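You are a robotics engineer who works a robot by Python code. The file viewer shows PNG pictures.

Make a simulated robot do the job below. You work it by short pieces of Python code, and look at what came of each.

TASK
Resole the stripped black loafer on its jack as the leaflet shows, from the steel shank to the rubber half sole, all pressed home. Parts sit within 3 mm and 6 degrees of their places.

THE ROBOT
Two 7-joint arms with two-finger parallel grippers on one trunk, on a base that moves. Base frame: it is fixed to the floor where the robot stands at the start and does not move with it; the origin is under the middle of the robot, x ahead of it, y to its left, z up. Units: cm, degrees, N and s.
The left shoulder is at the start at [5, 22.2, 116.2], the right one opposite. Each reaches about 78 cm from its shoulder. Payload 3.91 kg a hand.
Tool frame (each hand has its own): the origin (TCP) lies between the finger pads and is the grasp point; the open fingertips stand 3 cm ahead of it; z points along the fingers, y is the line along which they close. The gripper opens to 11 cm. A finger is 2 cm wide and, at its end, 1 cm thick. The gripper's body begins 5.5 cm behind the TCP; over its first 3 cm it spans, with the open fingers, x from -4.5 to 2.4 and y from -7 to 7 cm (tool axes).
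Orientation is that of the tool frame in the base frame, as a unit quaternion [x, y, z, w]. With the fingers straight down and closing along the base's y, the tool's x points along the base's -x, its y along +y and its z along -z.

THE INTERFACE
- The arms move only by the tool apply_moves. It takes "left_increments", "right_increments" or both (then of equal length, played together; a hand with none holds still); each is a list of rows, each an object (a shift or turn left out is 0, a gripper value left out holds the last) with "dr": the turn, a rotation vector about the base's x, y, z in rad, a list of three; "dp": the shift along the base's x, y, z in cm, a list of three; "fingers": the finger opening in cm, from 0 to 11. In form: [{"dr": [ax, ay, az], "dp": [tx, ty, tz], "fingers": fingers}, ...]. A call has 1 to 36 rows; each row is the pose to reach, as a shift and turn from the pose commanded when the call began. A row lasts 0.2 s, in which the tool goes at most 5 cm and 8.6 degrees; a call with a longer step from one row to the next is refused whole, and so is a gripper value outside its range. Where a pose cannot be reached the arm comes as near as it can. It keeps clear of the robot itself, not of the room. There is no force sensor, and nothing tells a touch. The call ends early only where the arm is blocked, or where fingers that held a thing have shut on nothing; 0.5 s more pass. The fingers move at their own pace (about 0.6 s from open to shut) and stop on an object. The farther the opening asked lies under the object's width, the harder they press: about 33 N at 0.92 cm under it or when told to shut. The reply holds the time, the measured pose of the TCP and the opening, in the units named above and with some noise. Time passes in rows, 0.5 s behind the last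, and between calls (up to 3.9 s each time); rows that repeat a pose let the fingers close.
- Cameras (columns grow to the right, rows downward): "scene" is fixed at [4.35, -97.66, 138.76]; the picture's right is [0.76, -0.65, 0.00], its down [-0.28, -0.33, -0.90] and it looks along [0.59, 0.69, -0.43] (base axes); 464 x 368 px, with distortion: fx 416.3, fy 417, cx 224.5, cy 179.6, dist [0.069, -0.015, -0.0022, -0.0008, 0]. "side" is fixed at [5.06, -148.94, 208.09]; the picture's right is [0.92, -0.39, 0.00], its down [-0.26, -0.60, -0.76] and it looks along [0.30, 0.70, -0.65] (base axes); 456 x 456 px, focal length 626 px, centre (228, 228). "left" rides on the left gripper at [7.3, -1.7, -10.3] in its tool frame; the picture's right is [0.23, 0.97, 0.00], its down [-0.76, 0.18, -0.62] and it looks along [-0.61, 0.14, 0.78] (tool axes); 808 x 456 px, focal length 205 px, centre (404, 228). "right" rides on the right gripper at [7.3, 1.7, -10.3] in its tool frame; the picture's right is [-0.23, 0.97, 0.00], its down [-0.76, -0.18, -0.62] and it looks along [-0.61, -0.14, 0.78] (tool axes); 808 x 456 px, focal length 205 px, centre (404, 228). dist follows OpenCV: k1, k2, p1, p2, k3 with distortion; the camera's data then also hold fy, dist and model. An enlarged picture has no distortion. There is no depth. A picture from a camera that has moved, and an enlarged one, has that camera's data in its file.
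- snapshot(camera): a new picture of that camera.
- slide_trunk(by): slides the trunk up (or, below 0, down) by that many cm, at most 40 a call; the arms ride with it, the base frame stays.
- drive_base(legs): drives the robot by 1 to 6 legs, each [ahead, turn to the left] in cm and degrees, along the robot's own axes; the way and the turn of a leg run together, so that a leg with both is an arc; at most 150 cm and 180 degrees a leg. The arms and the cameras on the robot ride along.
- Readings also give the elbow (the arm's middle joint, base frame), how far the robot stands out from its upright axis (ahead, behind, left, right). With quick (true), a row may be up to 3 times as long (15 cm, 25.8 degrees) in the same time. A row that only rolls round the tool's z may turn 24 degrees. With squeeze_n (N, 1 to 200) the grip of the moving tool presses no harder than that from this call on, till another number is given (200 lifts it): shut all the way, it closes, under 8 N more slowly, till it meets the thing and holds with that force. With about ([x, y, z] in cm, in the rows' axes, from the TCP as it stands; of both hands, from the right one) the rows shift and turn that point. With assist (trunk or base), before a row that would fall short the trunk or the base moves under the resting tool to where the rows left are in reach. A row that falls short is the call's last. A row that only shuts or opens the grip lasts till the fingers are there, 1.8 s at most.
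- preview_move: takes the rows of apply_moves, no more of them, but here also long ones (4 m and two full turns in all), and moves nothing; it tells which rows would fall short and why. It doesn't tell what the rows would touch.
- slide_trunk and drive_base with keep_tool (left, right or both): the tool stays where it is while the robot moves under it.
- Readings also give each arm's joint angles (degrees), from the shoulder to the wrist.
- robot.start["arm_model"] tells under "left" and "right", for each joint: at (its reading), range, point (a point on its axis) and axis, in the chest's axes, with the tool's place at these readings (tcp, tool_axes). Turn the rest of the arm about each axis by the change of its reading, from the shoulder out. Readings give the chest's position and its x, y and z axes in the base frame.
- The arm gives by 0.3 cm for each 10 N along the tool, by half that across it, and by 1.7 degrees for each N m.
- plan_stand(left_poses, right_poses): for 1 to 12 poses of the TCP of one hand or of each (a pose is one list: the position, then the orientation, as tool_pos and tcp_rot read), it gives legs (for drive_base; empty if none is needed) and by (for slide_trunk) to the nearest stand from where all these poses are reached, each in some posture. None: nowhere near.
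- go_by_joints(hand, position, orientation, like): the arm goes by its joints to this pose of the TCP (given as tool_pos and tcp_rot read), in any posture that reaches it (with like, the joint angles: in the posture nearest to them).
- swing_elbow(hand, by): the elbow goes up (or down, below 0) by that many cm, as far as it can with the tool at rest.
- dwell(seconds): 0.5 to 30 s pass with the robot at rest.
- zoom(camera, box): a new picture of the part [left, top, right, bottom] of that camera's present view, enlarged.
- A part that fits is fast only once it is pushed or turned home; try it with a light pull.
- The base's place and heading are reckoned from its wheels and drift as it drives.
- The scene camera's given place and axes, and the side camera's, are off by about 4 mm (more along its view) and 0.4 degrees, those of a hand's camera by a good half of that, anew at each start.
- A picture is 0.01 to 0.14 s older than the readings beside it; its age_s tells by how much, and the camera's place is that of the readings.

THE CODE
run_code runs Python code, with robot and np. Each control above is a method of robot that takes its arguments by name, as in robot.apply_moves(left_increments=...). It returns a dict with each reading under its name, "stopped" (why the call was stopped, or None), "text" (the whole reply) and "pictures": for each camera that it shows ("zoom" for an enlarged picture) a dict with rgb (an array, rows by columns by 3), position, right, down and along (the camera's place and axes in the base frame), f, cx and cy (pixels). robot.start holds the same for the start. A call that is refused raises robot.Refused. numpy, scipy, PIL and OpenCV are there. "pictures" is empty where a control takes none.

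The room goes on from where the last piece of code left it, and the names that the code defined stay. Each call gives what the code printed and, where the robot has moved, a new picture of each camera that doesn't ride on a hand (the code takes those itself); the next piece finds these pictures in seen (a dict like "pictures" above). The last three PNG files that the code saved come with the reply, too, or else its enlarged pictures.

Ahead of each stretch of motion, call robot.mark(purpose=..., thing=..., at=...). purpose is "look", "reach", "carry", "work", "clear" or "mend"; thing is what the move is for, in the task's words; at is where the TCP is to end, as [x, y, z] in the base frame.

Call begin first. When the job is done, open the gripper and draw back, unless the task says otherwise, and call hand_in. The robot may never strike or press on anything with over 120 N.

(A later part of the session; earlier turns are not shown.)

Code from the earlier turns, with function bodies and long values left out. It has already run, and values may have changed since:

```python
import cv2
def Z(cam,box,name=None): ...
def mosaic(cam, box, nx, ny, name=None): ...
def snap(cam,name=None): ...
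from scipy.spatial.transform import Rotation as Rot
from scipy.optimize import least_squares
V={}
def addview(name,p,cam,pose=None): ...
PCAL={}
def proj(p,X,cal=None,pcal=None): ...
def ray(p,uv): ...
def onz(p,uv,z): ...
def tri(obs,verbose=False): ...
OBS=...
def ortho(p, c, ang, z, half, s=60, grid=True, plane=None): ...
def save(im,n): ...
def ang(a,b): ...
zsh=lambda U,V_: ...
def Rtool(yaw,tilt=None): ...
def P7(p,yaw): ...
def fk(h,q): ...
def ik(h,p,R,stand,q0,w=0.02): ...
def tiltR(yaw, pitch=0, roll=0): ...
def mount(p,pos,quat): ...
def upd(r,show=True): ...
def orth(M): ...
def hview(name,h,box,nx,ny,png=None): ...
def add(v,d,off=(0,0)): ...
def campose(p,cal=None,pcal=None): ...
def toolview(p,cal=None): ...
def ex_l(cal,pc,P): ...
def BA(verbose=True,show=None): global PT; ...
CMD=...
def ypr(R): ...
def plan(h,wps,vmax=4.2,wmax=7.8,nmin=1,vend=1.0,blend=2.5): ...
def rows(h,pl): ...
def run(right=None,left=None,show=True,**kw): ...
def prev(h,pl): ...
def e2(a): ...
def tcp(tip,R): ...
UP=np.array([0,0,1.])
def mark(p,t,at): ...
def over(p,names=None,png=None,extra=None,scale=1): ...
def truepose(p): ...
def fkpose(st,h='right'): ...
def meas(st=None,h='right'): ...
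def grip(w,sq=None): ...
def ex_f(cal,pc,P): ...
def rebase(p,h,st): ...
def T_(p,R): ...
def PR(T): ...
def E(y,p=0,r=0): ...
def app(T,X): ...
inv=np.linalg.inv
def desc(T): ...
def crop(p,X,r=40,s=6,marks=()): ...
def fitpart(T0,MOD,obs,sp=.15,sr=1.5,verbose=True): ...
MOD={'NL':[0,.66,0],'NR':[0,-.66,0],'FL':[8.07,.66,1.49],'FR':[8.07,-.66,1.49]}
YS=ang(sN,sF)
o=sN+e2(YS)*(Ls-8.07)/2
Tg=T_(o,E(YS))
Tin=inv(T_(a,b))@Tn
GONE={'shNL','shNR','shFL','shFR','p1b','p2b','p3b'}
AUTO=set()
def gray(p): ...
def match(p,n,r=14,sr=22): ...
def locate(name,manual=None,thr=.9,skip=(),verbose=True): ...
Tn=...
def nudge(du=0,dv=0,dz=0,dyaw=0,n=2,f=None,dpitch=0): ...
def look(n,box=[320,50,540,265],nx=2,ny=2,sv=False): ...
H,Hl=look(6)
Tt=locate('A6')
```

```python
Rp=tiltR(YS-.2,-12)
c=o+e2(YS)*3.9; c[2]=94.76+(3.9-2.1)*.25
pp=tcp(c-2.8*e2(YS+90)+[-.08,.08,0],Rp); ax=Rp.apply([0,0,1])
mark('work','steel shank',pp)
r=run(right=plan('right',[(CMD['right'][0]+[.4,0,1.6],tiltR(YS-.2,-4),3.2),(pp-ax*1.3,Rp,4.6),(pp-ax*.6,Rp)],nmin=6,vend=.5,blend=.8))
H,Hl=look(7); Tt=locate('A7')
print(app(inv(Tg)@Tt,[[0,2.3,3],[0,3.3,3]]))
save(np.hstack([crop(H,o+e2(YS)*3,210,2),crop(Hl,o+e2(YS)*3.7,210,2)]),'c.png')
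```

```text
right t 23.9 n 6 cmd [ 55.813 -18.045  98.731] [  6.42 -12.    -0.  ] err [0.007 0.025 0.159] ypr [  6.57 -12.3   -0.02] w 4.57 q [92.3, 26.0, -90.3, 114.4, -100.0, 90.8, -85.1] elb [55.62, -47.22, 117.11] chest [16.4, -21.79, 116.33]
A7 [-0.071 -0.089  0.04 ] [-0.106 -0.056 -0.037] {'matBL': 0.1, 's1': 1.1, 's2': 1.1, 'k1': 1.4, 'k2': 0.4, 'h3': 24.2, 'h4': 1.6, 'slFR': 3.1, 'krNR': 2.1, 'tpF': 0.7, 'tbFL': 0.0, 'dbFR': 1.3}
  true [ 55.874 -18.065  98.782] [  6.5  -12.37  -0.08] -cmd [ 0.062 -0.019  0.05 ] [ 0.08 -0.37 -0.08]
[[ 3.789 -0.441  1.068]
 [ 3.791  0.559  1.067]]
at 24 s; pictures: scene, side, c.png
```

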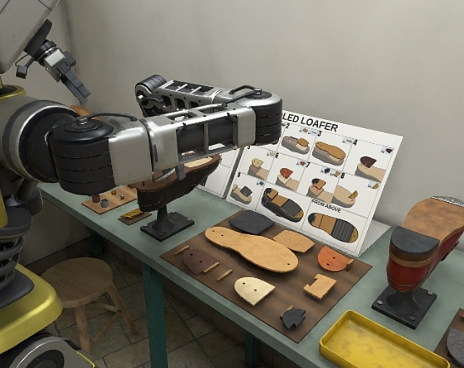

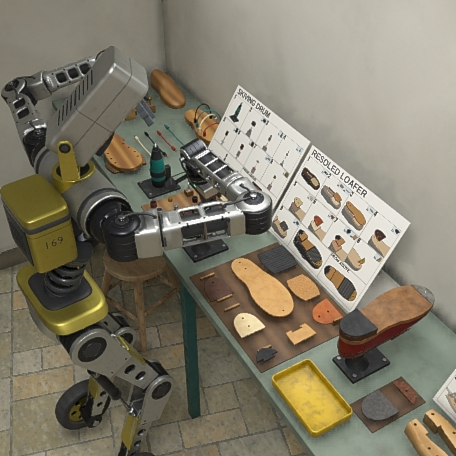

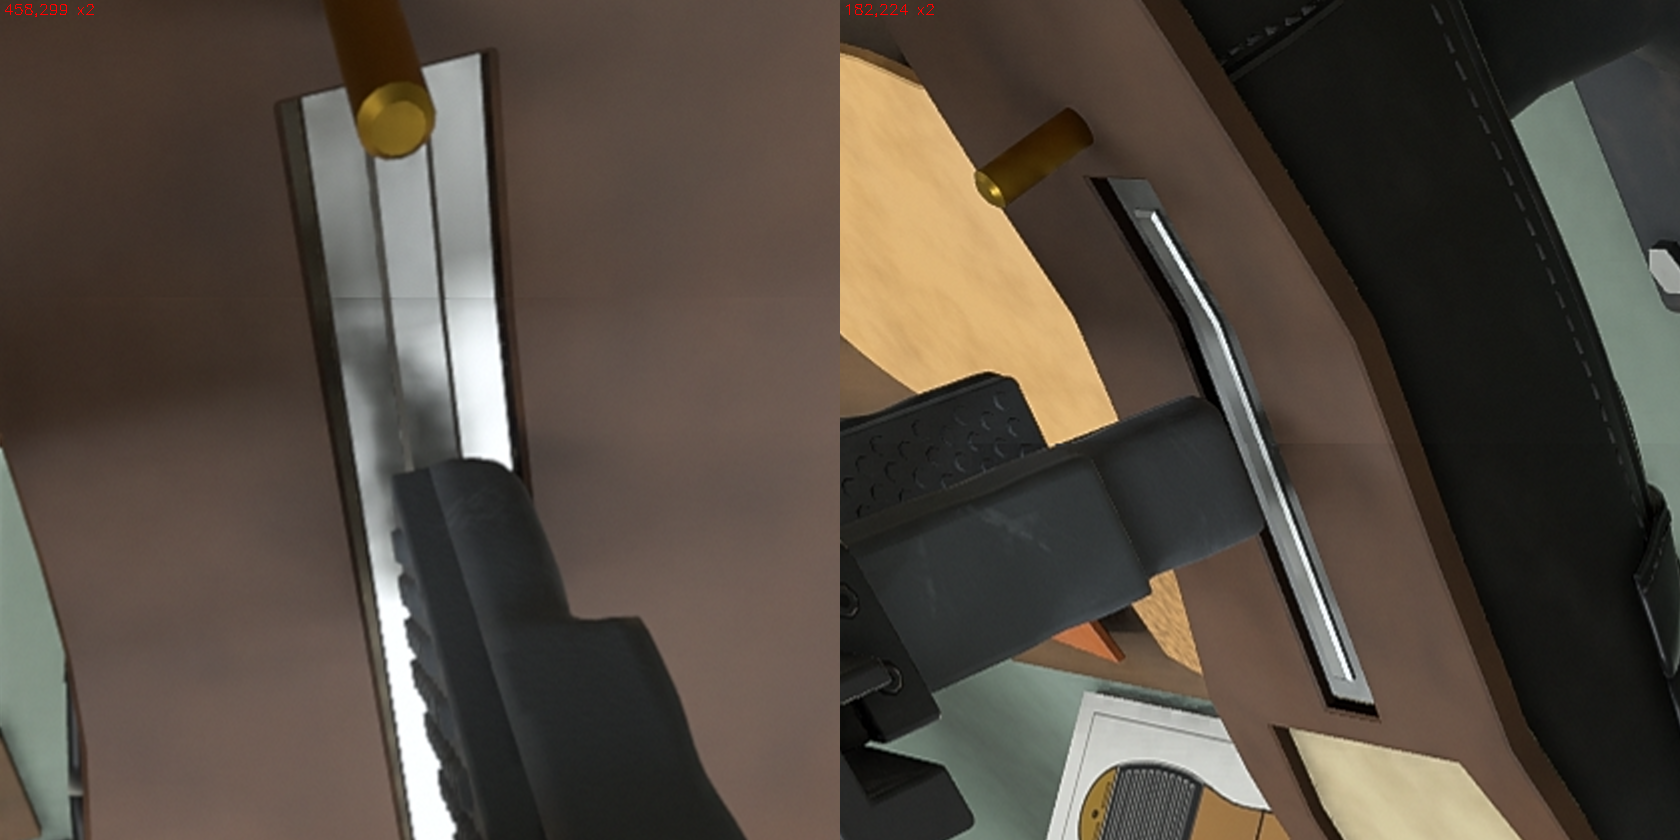

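```python
r=run(right=plan('right',[(pp+ax*.8,Rp)],nmin=4,vend=.8))
H,Hl=look(8); Tt=locate('A8')
print(app(inv(Tg)@Tt,[[0,2.3,3],[0,3.3,3],[-1,2.8,3]]))
save(np.hstack([crop(H,o+e2(YS)*3,210,2),crop(Hl,o+e2(YS)*3.7,210,2)]),'c.png')
# shoe frame and cork outline
kN=(PT['krNL']+PT['krNR'])/2; kF=(PT['krFL']+PT['krFR'])/2; cN_=(PT['k1']+PT['k2'])/2; cF_=(PT['k3']+PT['k4'])/2
print(kN,kF,ang(kN,kF),np.linalg.norm(kN-kF),cN_,cF_,ang(cN_,cF_),np.linalg.norm(cN_-cF_))
kc=(kN+kF)/2; cc=(cN_+cF_)/2
save(np.vstack([np.hstack([ortho(V[v],kc,6.75,kc[2],(-5.5,5.5,-4.5,4.5),50) for v in ('HL3','S2','S1')]),np.hstack([ortho(V[v],cc,-83.2,cc[2],(-5.5,5.5,-4.5,4.5),50) for v in ('HL3m','M2','M1')])]),'a.png')
```

```text
right t 24.8 n 4 cmd [ 56.102 -18.013  97.362] [  6.42 -12.    -0.  ] err [-0.092 -0.057  0.848] ypr [  6.37 -12.93   0.78] w 4.51 q [91.4, 26.4, -90.9, 114.5, -101.8, 89.5, -85.2] elb [55.54, -47.35, 116.82] chest [16.13, -21.93, 116.31]
A8 [-0.005 -0.075  0.043] [-0.145 -0.031 -0.05 ] {'s1': 0.8, 's2': 0.8, 'k1': 1.4, 'k2': 0.2, 'h3': 5.9, 'h4': 1.8, 'slFR': 3.2, 'krNR': 2.5, 'tpF': 0.7, 'tbFL': 0.1, 'dbFR': 1.3}
  true [ 56.025 -18.049  98.118] [  6.41 -13.03   0.71] -cmd [-0.077 -0.036  0.756] [-0.01 -1.03  0.71]
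[[ 3.97  -0.402  0.443]
 [ 3.971  0.598  0.455]
 [ 4.944  0.095  0.675]]
[ 61.215 -14.939  96.406] [ 70.255 -13.904  96.413] 6.535991538242175 9.099055865107607 [ 73.442 -38.662  81.551] [ 74.479 -47.551  81.577] -83.34660701651553 8.949601925371944
at 25 s; pictures: scene, side, c.png, a.png
```

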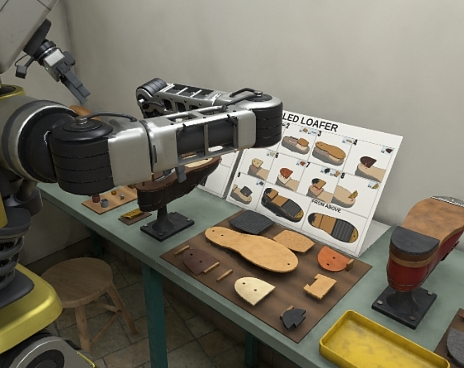

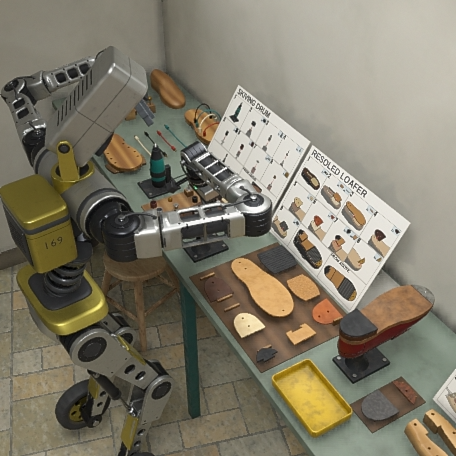

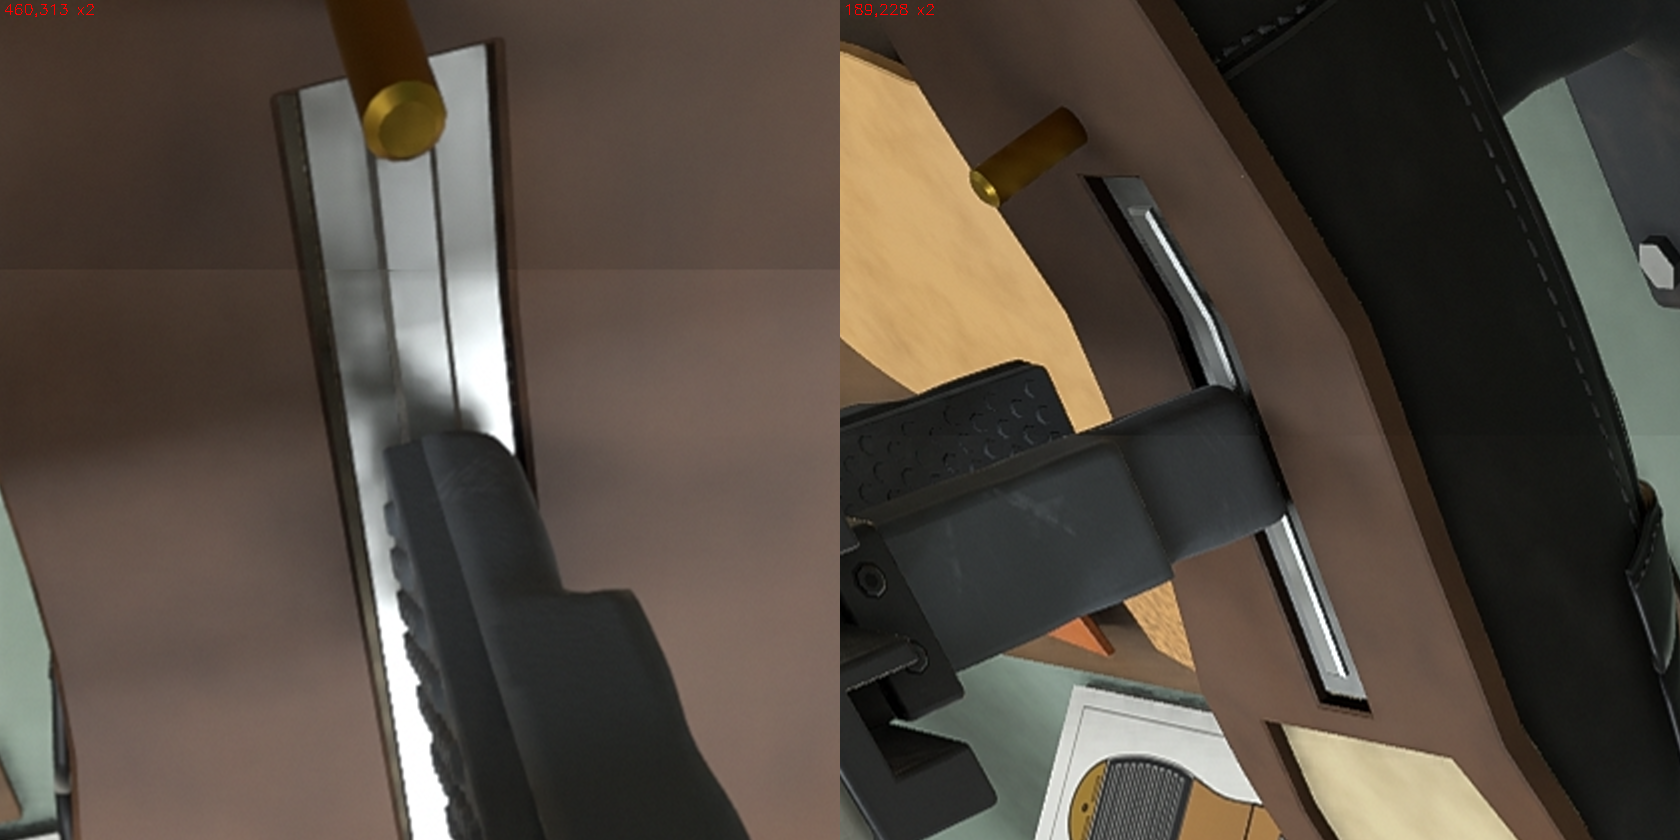

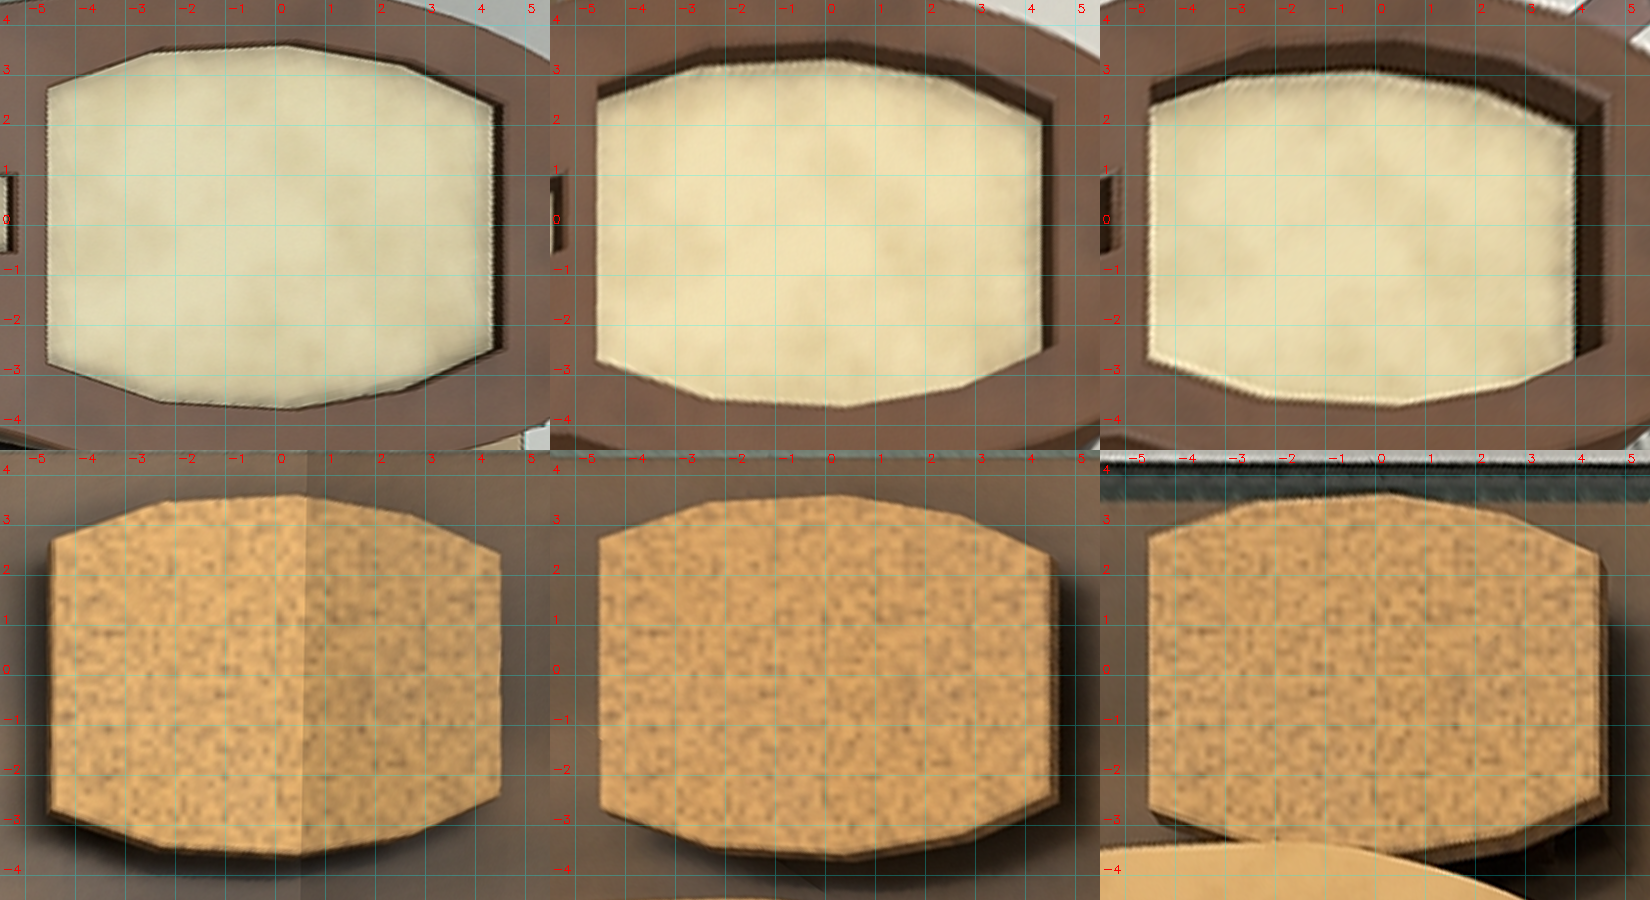

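```python
YS=6.7
yk=-83.25; Rg=tiltR(yk); tip=cc+e2(yk)*0.1; tip[2]=81.25; g=tcp(tip,Rg)
mark('reach','cork filler',g)
c=CMD['right'][0]
pl=plan('right',[(pp-ax*4.5,tiltR(0,-10),4.6),((65,-32,101),tiltR(-48,-2),8.1),(g+UP*9,Rg),(g+UP*3.2,Rg)]); prev('right',pl)
r=run(right=pl)
H=hview('B1','right',[270,60,560,265],2,2); Tt=locate('B1'); _=over(H,png='a.png')
```

```text
17 every row is in reach
right t 28.6 n 17 cmd [ 73.973 -43.206  87.45 ] [-83.25   0.     0.  ] err [ 0.087  0.066 -0.11 ] ypr [-83.35  -0.32  -0.02] w 8.1 q [77.9, 50.3, -89.9, 74.9, -95.3, 79.2, -58.5] elb [50.62, -59.01, 111.86] chest [16.25, -21.85, 116.21]
B1 [-0.047  0.083  0.067] [-0.022 -0.026  0.004] {'k2': 0.3, 'k3': 1.0, 'k4': 0.5}
  true [ 73.99  -43.23   87.319] [-83.38  -0.26  -0.04] -cmd [ 0.017 -0.024 -0.131] [-0.13 -0.26 -0.04]
at 29 s; pictures: scene, side, a.png
```

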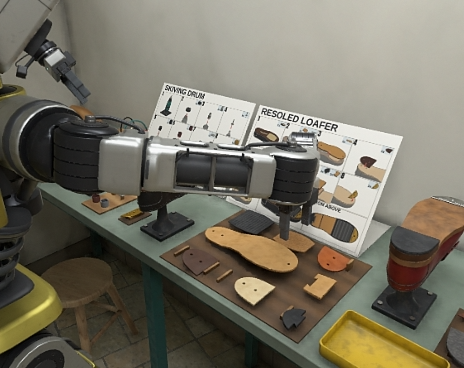

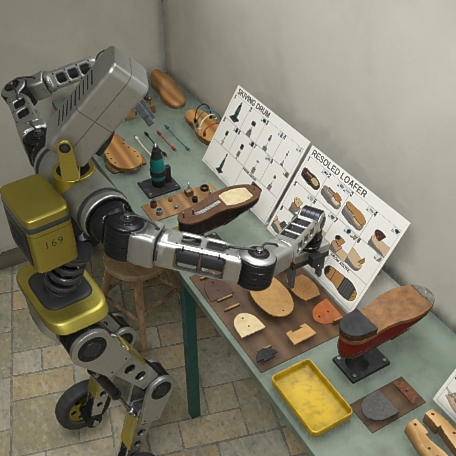

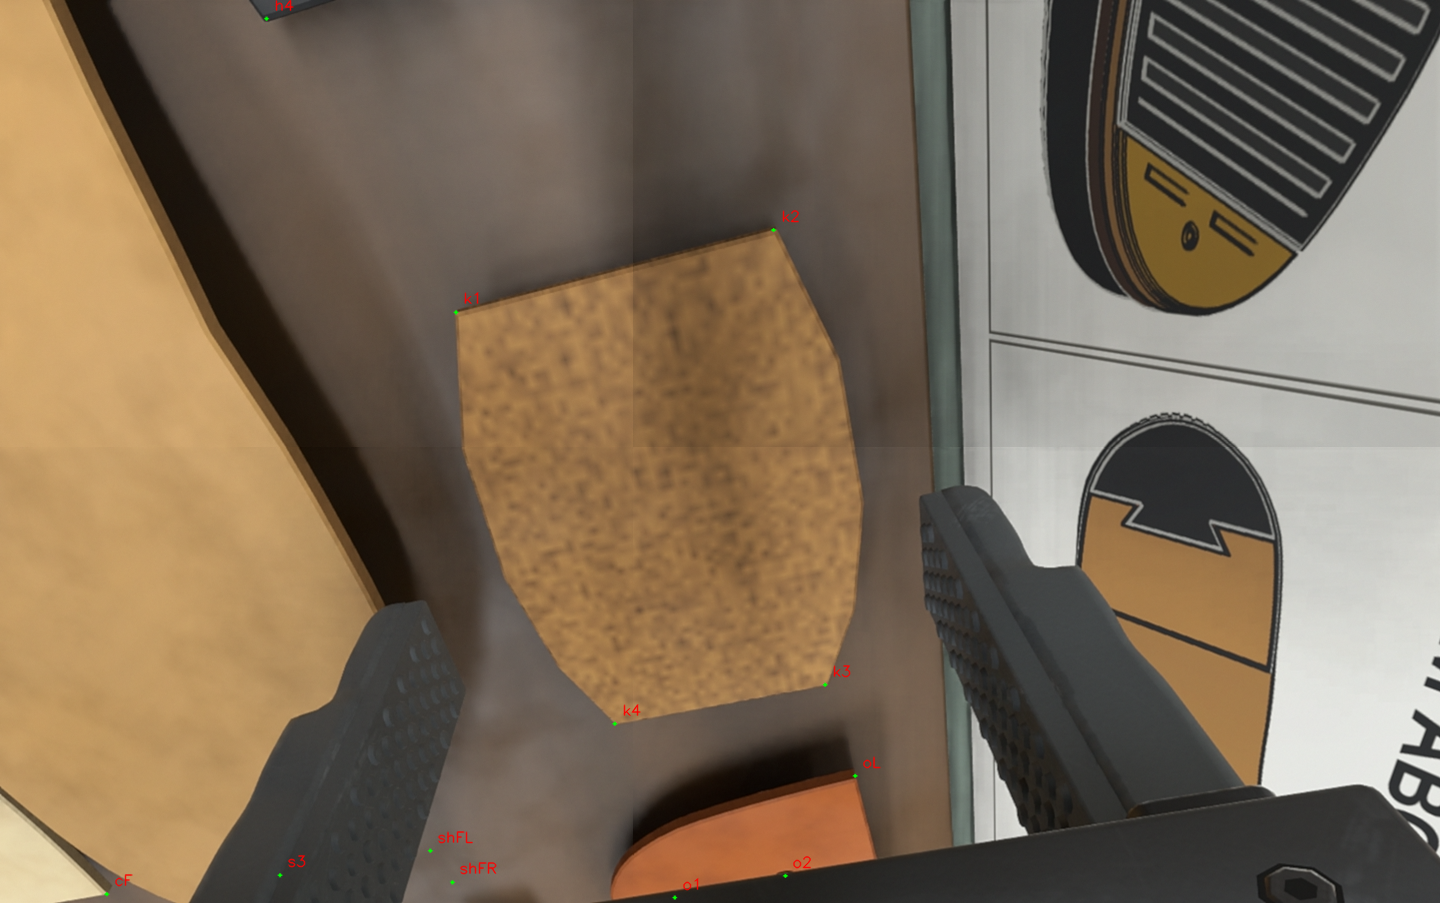

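```python
tv=toolview(V['B1'])
C,d=ray(tv,[(290,718),(332,702),(1078,567),(1031,566)]); print('step',C+d*((1.05-C[0])/d[:,0])[:,None])
ed=app(inv(Tt),onz(V['B1'],[(372,612),(340,552),(283,445)],83.3)); print('sole edge',ed)
if ed[0,1]<-5.35:
    r=run(right=plan('right',[(g+UP*2,Rg,7.7),(g+UP*.04,Rg)],nmin=4,vend=.6))
    r=grip(0,9)
    H=hview('B2','right',[270,50,560,265],2,2,'a.png'); Tt=locate('B2')
    _=Z('scene',[262,215,332,270],'b.png')
```

```text
step [[ 1.05  -5.499  0.018]
 [ 1.05  -4.905  0.226]
 [ 1.05   5.474 -0.084]
 [ 1.05   4.97   0.16 ]]
sole edge [[ 0.464 -5.619  4.021]
 [ 1.717 -5.642  4.015]
 [ 3.685 -5.678  4.006]]
right t 29.8 n 4 cmd [ 73.973 -43.206  84.29 ] [-83.25   0.     0.  ] err [ 0.047  0.066 -0.09 ] ypr [-83.35  -0.32  -0.02] w 7.77 q [74.6, 48.8, -90.5, 72.3, -96.3, 75.5, -59.3] elb [50.67, -58.17, 110.89] chest [16.25, -21.85, 116.21]
grip 30.5 None 7.14 err [ 0.036  0.083 -0.165]
B2 [0.009 0.065 0.069] [-0.011 -0.01   0.013] {'k2': 0.3, 'k3': 0.3}
  true [ 74.004 -43.219  84.114] [-83.34  -0.27  -0.03] -cmd [ 0.032 -0.013 -0.176] [-0.09 -0.27 -0.03]
at 31 s; pictures: scene, side, a.png, b.png
```

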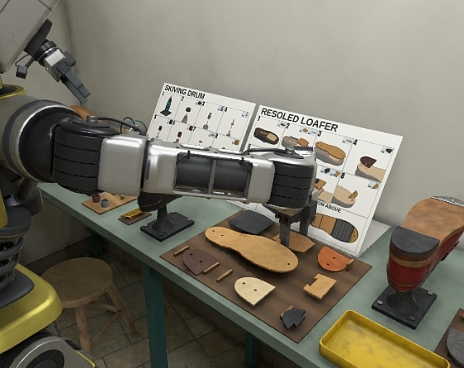

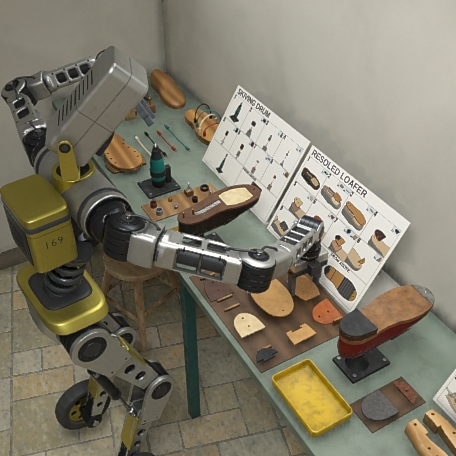

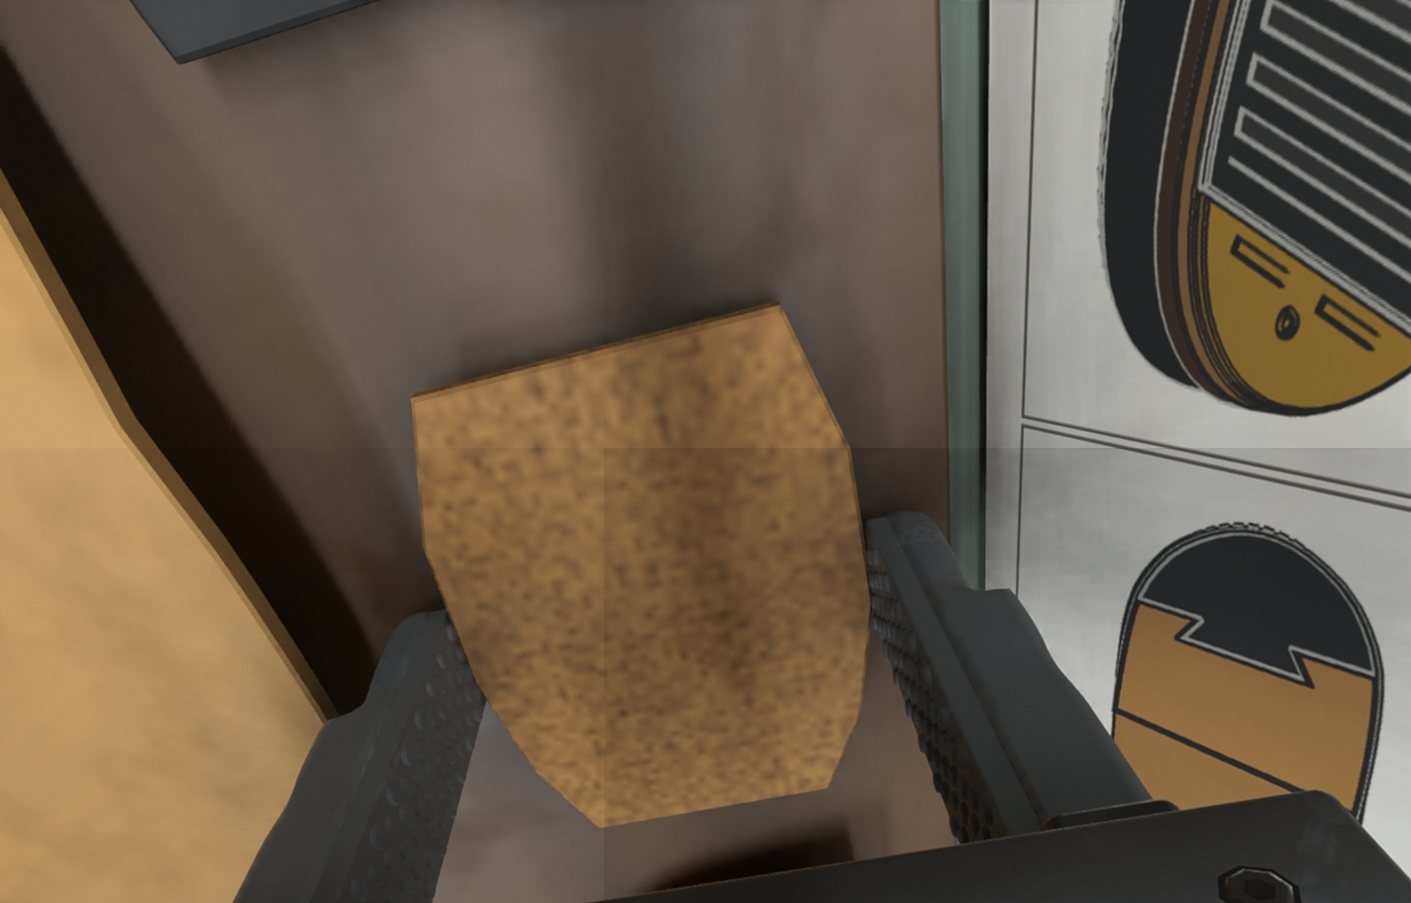

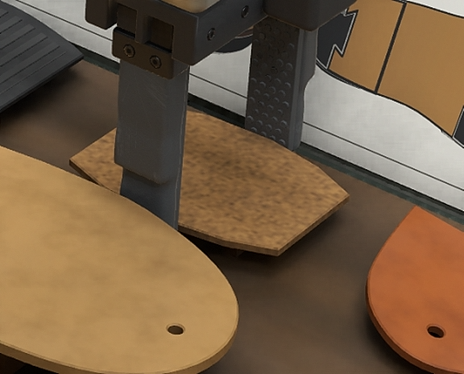

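```python
def procr(A,B):
    A=np.array(A,float);B=np.array(B,float); a=A-A.mean(0); b=B-B.mean(0)
    th=np.degrees(np.arctan2((a[:,0]*b[:,1]-a[:,1]*b[:,0]).sum(),(a[:,:2]*b[:,:2]).sum())); R=E(th)
    return T_(B.mean(0)-R.apply(A.mean(0)),R)
def inhand(view,T0,MOD,ob,sp=.15,sr=1.):
    V['_t']=toolview(V[view]); T=fitpart(T0,MOD,{'_t':ob},sp,sr); del V['_t']; return T
Tp=T_(cc,E(yk)); MOD={n:app(inv(Tp),PT[n])*[1,1,0] for n in ('k1','k2','k3','k4')}; GONE|=set(MOD)|{'h3'}
Tin=inhand('B2',inv(Tt)@Tp,MOD,{'k1':(412,398),'k2':(779,304),'k3':(828,787),'k4':(601,828)},.1,.4); print(desc(Tin))
Tg=procr([MOD[n] for n in ('k1','k2','k3','k4')],[PT[n] for n in ('krNR','krNL','krFL','krFR')]); Tg[2,3]=96.41-.04; print(desc(Tg))
pg,Rg2=PR(Tg@inv(Tin)); Rg2=tiltR(ypr(Rg2)[0]); print(pg,ypr(Rg2))
mark('carry','cork filler',pg+UP*.5)
c=CMD['right'][0]
pl=plan('right',[(c+[0,0,7],Rg),((69,-31,102.5),tiltR(-40)),(pg+UP*6,Rg2),(pg+UP*1.8,Rg2)])
r=run(right=pl)
H,Hl=look(9,[270,50,560,265],sv=True); Tt=locate('A9'); locate('LP9')
print(desc(inv(Tg)@Tt@Tin))
```

```text
fit d [ 0.    0.05  0.03 -0.22 -0.02  0.18] sd [0.01 0.01 0.03 0.34 0.23 0.13] res [ 0.3  0.3 -0.2 -0.   1.1  0.3 -1.7 -0.7]
(array([0.128, 0.019, 2.52 ]), array([179.73,  -0.26, 179.81]))
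(array([ 65.735, -14.422,  96.37 ]), array([6.6, 0. , 0. ]))
[ 65.854 -14.436  98.891] [6.331 0.    0.   ]
right t 34.3 n 17 cmd [ 65.854 -14.436 100.691] [6.33 0.   0.  ] err [ 0.096  0.026 -0.171] ypr [ 6.07 -0.22 -0.13] w 7.14 q [91.7, 14.8, -86.0, 75.4, -89.8, 94.8, -112.4] elb [55.93, -41.11, 117.2] chest [16.38, -21.83, 116.21]
A9 [-0.047 -0.006 -0.041] [ 0.012 -0.028 -0.002] {'s1': 0.3, 's2': 0.0, 'dbFR': 0.1}
  true [ 65.989 -14.428 100.587] [ 6.07 -0.19 -0.18] -cmd [ 0.135  0.008 -0.104] [-0.26 -0.19 -0.18]
LP9 [-0.031 -0.041  0.022] [ 0.053  0.035 -0.035] {'matBR': 0.1, 'matBL': 1.5, 's3': 1.4, 'c1': 0.5, 'c2': 1.0, 'p2': 0.7, 'boltNL': 0.4, 'boltFL': 0.5, 'boltFR': 1.2, 'boltNR': 0.2, 'cF': 0.7, 'oR': 2.0, 'lA': 1.7, 'lG': 2.0, 'tbFR': 2.0}
(array([ 0.132, -0.024,  1.696]), array([-0.26,  0.06, -0.37]))
at 34 s; pictures: scene, side, a.png, b.png
```

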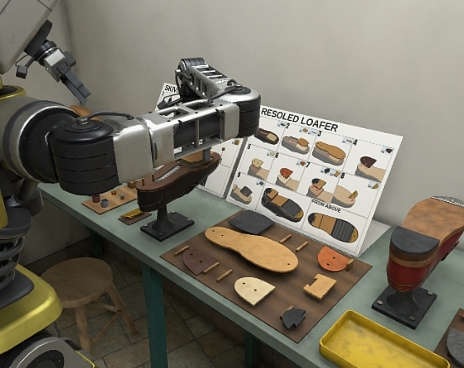

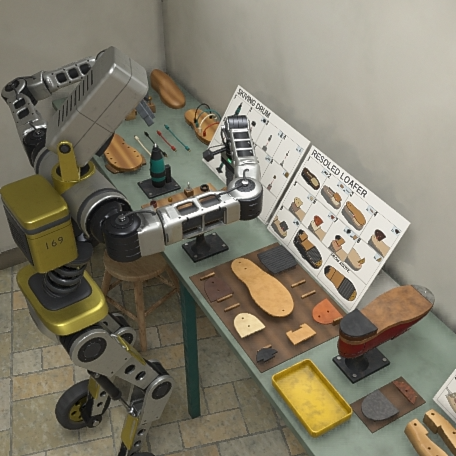

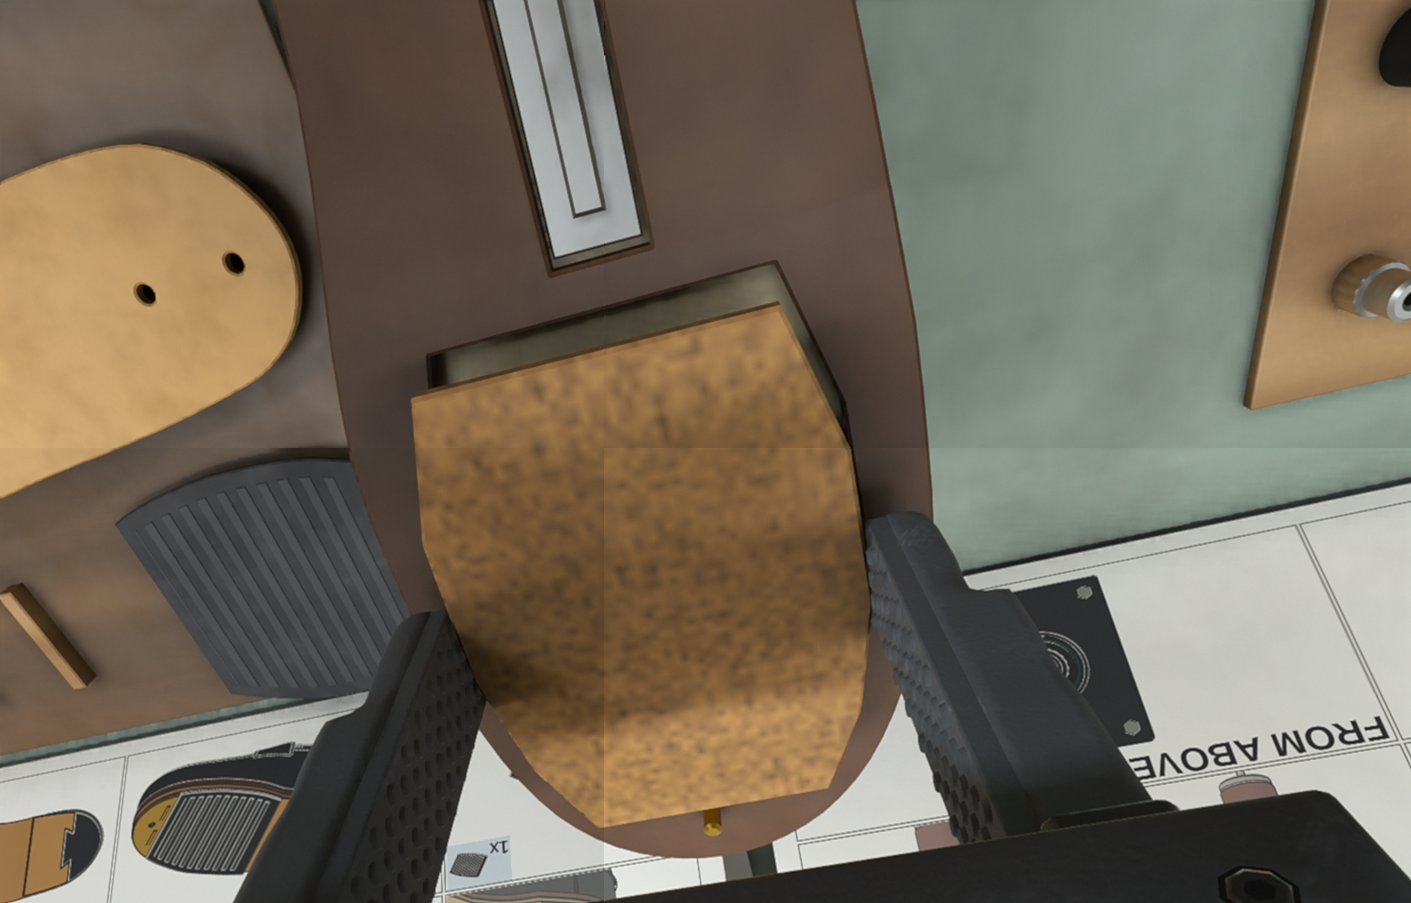

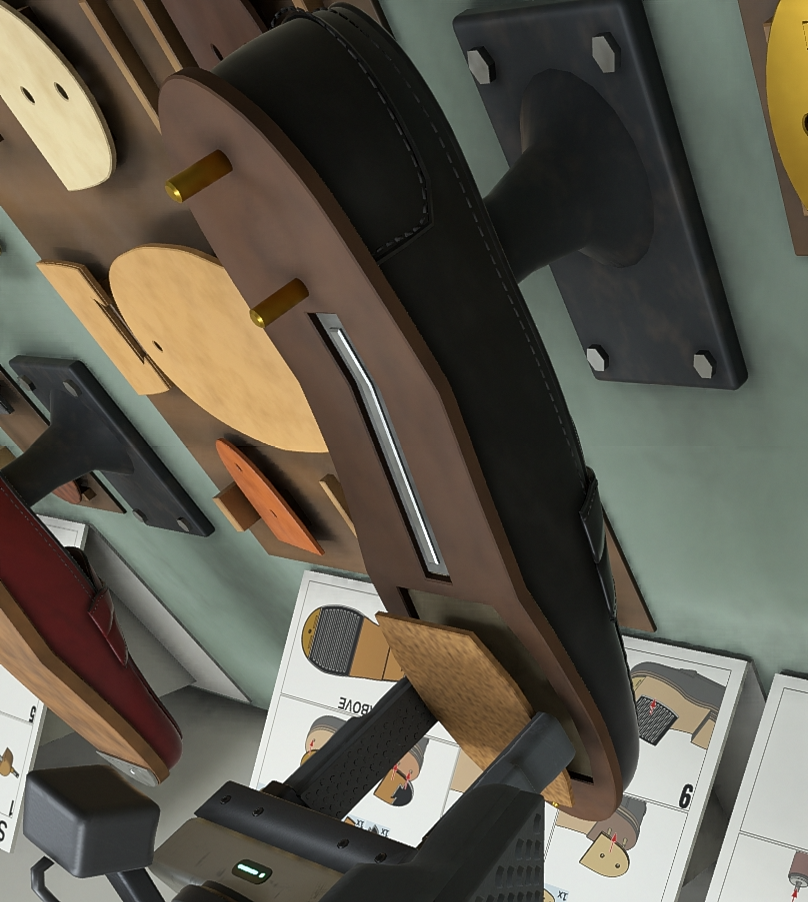

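```python
add('A9',{'krNR':(426,355),'krNL':(779,260),'slFR':(549,277),'slFL':(654,248),'p3':(713,829),'s1':(234,263),'s2':(146,294),'dbFR':(1251,408),'f2':(1085,592),'f4':(1132,728),'fj':(1298,525)})
add('A3',{'f1':(810,821),'f2':(906,806),'fj':(1076,757)})
add('HL3',{'f1':(426,730),'f2':(497,751),'f3':(409,818),'f4':(483,839),'fj':(619,772)})
add('LP0',{'f1':(901,749),'f2':(976,765),'f3':(869,850),'f4':(946,867),'fj':(1119,777)})
add('A7',{'p2':(458+398/2,299+127/2),'slNR':(458+275/2,299+102/2),'slNL':(458+497/2,299+47/2)}|{n:V['A7']['ob'][n] for n in ('matBL','s1','s2','tpF','tbFL','dbFR')})
add('LP4',{'p3':(555,803)}|{n:V['LP4']['ob'][n] for n in ('matBL','c1','c2','p1','p2','boltNL','boltFL','boltFR','boltNR','krNL','krFL','krFR')})
BA(show=['p1','p2','p3','krNL','krNR','krFL','krFR'])
Tg=procr([MOD[n] for n in ('k1','k2','k3','k4')],[PT[n] for n in ('krNR','krNL','krFL','krFR')]); Tg[2,3]=PT['krNL'][2]-.04; print(desc(Tg))
print([app(inv(Tg),PT[b])-MOD[a] for a,b in zip(('k1','k2','k3','k4'),('krNR','krNL','krFL','krFR'))])
Tt=T_(*truepose(V['A9'])); Tin=inhand('A9',Tin,MOD,{'k1':(412,398),'k2':(779,304),'k3':(828,787),'k4':(601,828)},.1,.4)
print(desc(inv(Tg)@Tt@Tin))
```

```text
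scene [-0.222 -0.025 -0.512] [0.122 0.37  0.159]
side [-0.098 -0.045  0.174] [0.23  0.052 0.003]
left [-0.035  0.147 -0.653] [ 0.24   0.013 -0.052]
right [-0.081 -0.124 -0.091] [-0.055  0.148 -0.019]
G [0.388 0.104 0.012] [ 0.    -0.001 -0.054]
l0 [-0.032  0.023 -0.017] [-0.013 -0.023 -0.034]
l11.0 [ 0.032 -0.038  0.017] [-0.045  0.033  0.056]
l14.0 [0.012 0.022 0.013] [0.015 0.005 0.003]
l20.0 [-0.002  0.012 -0.014] [ 0.04   0.002 -0.004]
l21.1 [-0.013 -0.011 -0.01 ] [ 0.024 -0.014 -0.022]
r0 [-0.008  0.032 -0.087] [-0.013  0.016 -0.031]
r0b [ 0.031 -0.012  0.015] [0.026 0.02  0.021]
r11.0 [ 0.014  0.088 -0.003] [ 0.006 -0.053  0.019]
r14.0 [0.012 0.016 0.042] [-0.008  0.014 -0.01 ]
r16.3 [ 0.063  0.025 -0.01 ] [-0.003  0.012  0.018]
r20.0 [-0.022 -0.005 -0.079] [-0.003  0.001 -0.001]
r23.9 [-0.06  -0.035  0.016] [-0.039 -0.021  0.024]
r34.3 [-0.045 -0.036  0.033] [ 0.005  0.02  -0.039]
p1 [ 48.595 -16.355  96.908] sd [0.04 0.03 0.04] {}
p2 [ 51.653 -15.885  96.905] sd [0.04 0.03 0.04] {'A7': 2.2}
p3 [ 71.755 -13.978  97.172] sd [0.05 0.04 0.04] {}
krNL [ 60.904 -12.117  96.431] sd [0.04 0.04 0.04] {'S1': 1.7, 'S2': 2.5, 'A9': 3.0}
krNR [ 61.545 -17.632  96.454] sd [0.04 0.03 0.04] {}
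krFL [ 70.022 -11.36   96.435] sd [0.05 0.04 0.04] {'S1': 2.0, 'S2': 1.8}
krFR [ 70.551 -16.316  96.469] sd [0.05 0.04 0.04] {}
(array([ 65.755, -14.356,  96.391]), array([6.58, 0.  , 0.  ]))
[array([-0.083, -0.108,  0.064]), array([-0.088,  0.101,  0.04 ]), array([0.102, 0.104, 0.044]), array([ 0.07 , -0.098,  0.078])]
fit d [-0.01  0.    0.01 -0.11 -0.04  0.  ] sd [0.01 0.01 0.03 0.32 0.23 0.13] res [ 0.3  0.4 -0.1 -0.1  1.1  0.1 -1.7 -0.5]
(array([ 0.124, -0.078,  1.613]), array([-0.17,  0.01, -0.47]))
at 34 s; pictures: none, as the robot has not moved
```

```python
r=nudge(-.13,.07,-1.05,.17,n=3)
H,Hl=look(10,[270,50,560,265],sv=False); Tt=locate('A10',thr=.85)
print(desc(inv(Tg)@Tt@Tin))
save(np.hstack([crop(H,Tg[:3,3]-e2(YS)*1,260,2),crop(Hl,Tg[:3,3],130,4)]),'c.png')
```

```text
right t 35.3 n 3 cmd [ 65.717 -14.382  99.641] [6.5 0.  0. ] err [0.163 0.072 0.129] ypr [ 6.54 -0.22 -0.24] w 7.14 q [91.5, 15.0, -87.8, 76.2, -89.4, 93.0, -112.4] elb [55.88, -41.67, 117.13] chest [16.29, -21.9, 116.29]
A10 [-0.083 -0.052  0.061] [-0.026  0.065  0.001] {'matBL': 11.9, 's1': 0.5, 's2': 0.2, 'p3': 0.5, 'h4': 0.4, 'slFL': 0.5, 'slFR': 0.3, 'krNL': 3.0, 'krNR': 24.9, 'dbFR': 0.6, 'f2': 0.6, 'f4': 1.1, 'fj': 0.7}
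  true [ 65.806 -14.406  99.611] [ 6.64 -0.22 -0.18] -cmd [ 0.089 -0.025 -0.03 ] [ 0.14 -0.22 -0.18]
(array([-0.082, -0.043,  0.712]), array([ 0.34, -0.  , -0.48]))
at 35 s; pictures: scene, side
```

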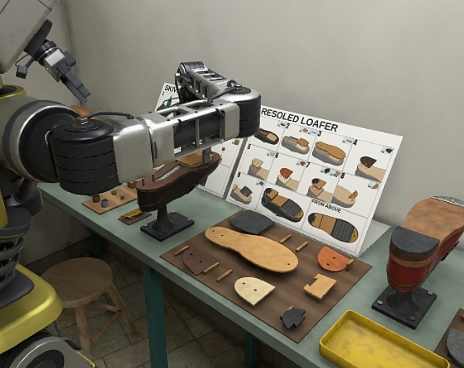

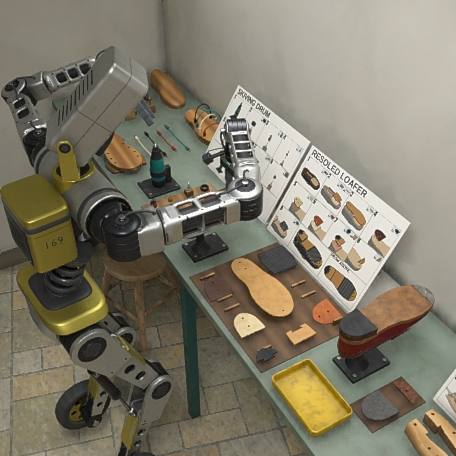

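```python
r=nudge(.08,.06,-.18,-.25,n=2)
H,Hl=look(11,[270,50,560,265],sv=False); Tt=locate('A11',thr=.85,skip=('krNR','krNL','matBL'))
print(desc(inv(Tg)@Tt@Tin))
save(np.hstack([crop(H,Tg[:3,3]-e2(YS)*1.5,240,2),crop(Hl,Tg[:3,3],120,4)]),'c.png')
```

```text
right t 35.9 n 2 cmd [ 65.789 -14.313  99.461] [6.25 0.   0.  ] err [-0.089 -0.087 -0.061] ypr [ 6.54 -0.22 -0.24] w 7.14 q [91.4, 15.0, -87.8, 76.2, -89.5, 92.9, -112.4] elb [55.88, -41.67, 117.13] chest [16.3, -21.9, 116.29]
A11 [-0.024  0.082  0.035] [-0.025  0.021 -0.009] {'s1': 0.5, 's2': 0.2, 'p3': 0.7, 'h4': 0.3, 'slFL': 0.5, 'slFR': 0.4, 'dbFR': 0.4, 'f2': 0.5, 'f4': 1.5, 'fj': 0.4}
  true [ 65.819 -14.405  99.488] [ 6.62 -0.22 -0.2 ] -cmd [ 0.03  -0.092  0.027] [ 0.37 -0.22 -0.2 ]
(array([-0.068, -0.044,  0.59 ]), array([ 0.32, -0.  , -0.5 ]))
at 36 s; pictures: scene, side, c.png
```

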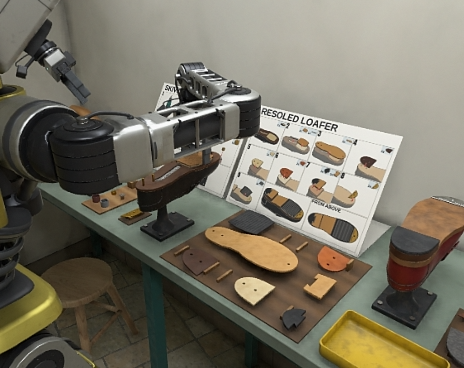

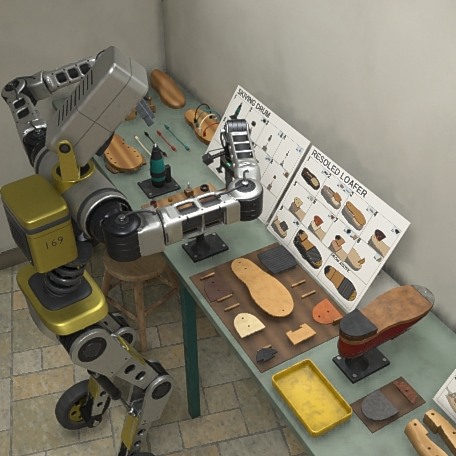

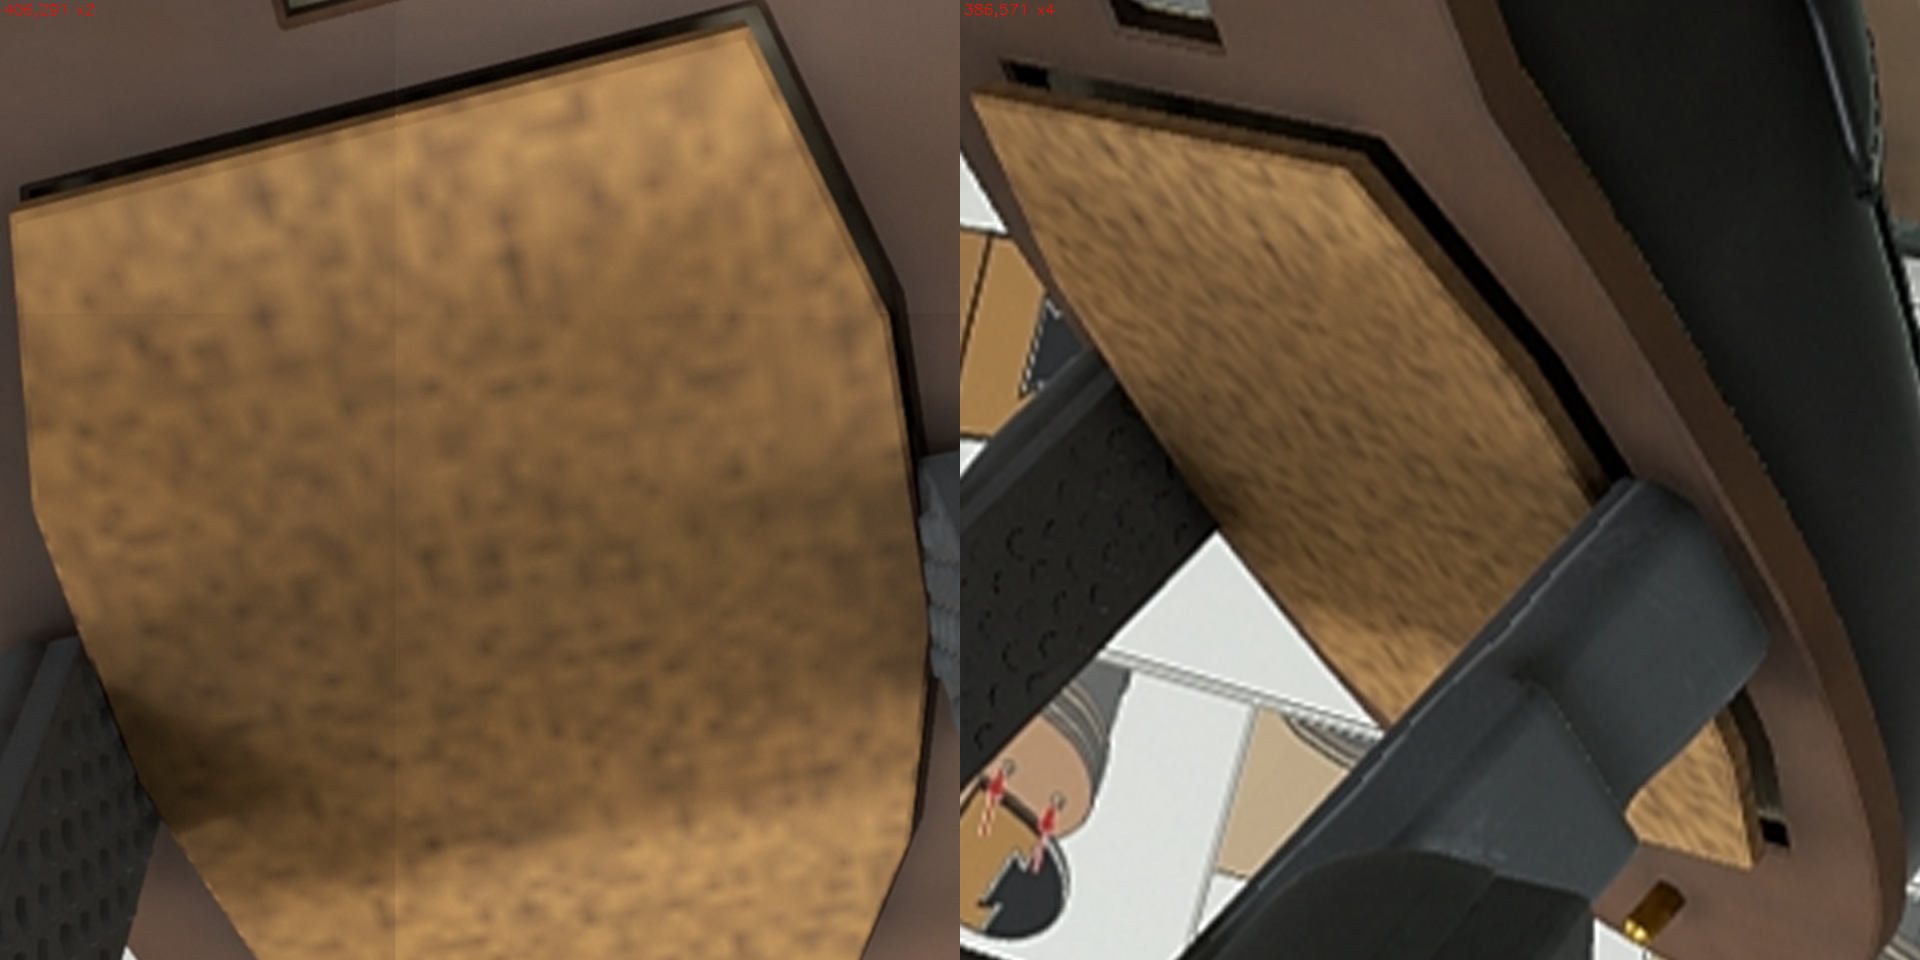

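```python
r=grip(8.0)
H,Hl=look(12,[270,50,560,265],sv=False); Tt=locate('A12',thr=.85,skip=('krNR','krNL','matBL'))
save(np.hstack([crop(H,Tg[:3,3]-e2(YS)*1.,320,1.5) if False else crop(H,Tg[:3,3]-e2(YS)*1.,270,2)[:1080],cv2.resize(crop(Hl,Tg[:3,3],135,4),(1080,1080))[:,100:980]]),'c.png')
```

```text
grip 36.5 None 8.0 err [-0.029 -0.086  0.001]
A12 [-0.015  0.057  0.012] [-0.029  0.01  -0.02 ] {'s1': 0.5, 's2': 0.2, 'p3': 0.7, 'h4': 0.1, 'slFL': 0.4, 'slFR': 0.4, 'krFL': 0.9, 'krFR': 1.8, 'dbFR': 0.2, 'f2': 0.2, 'fj': 0.8}
  true [ 65.816 -14.419  99.492] [ 6.59 -0.23 -0.12] -cmd [ 0.027 -0.106  0.031] [ 0.34 -0.23 -0.12]
at 37 s; pictures: scene, side, c.png
```

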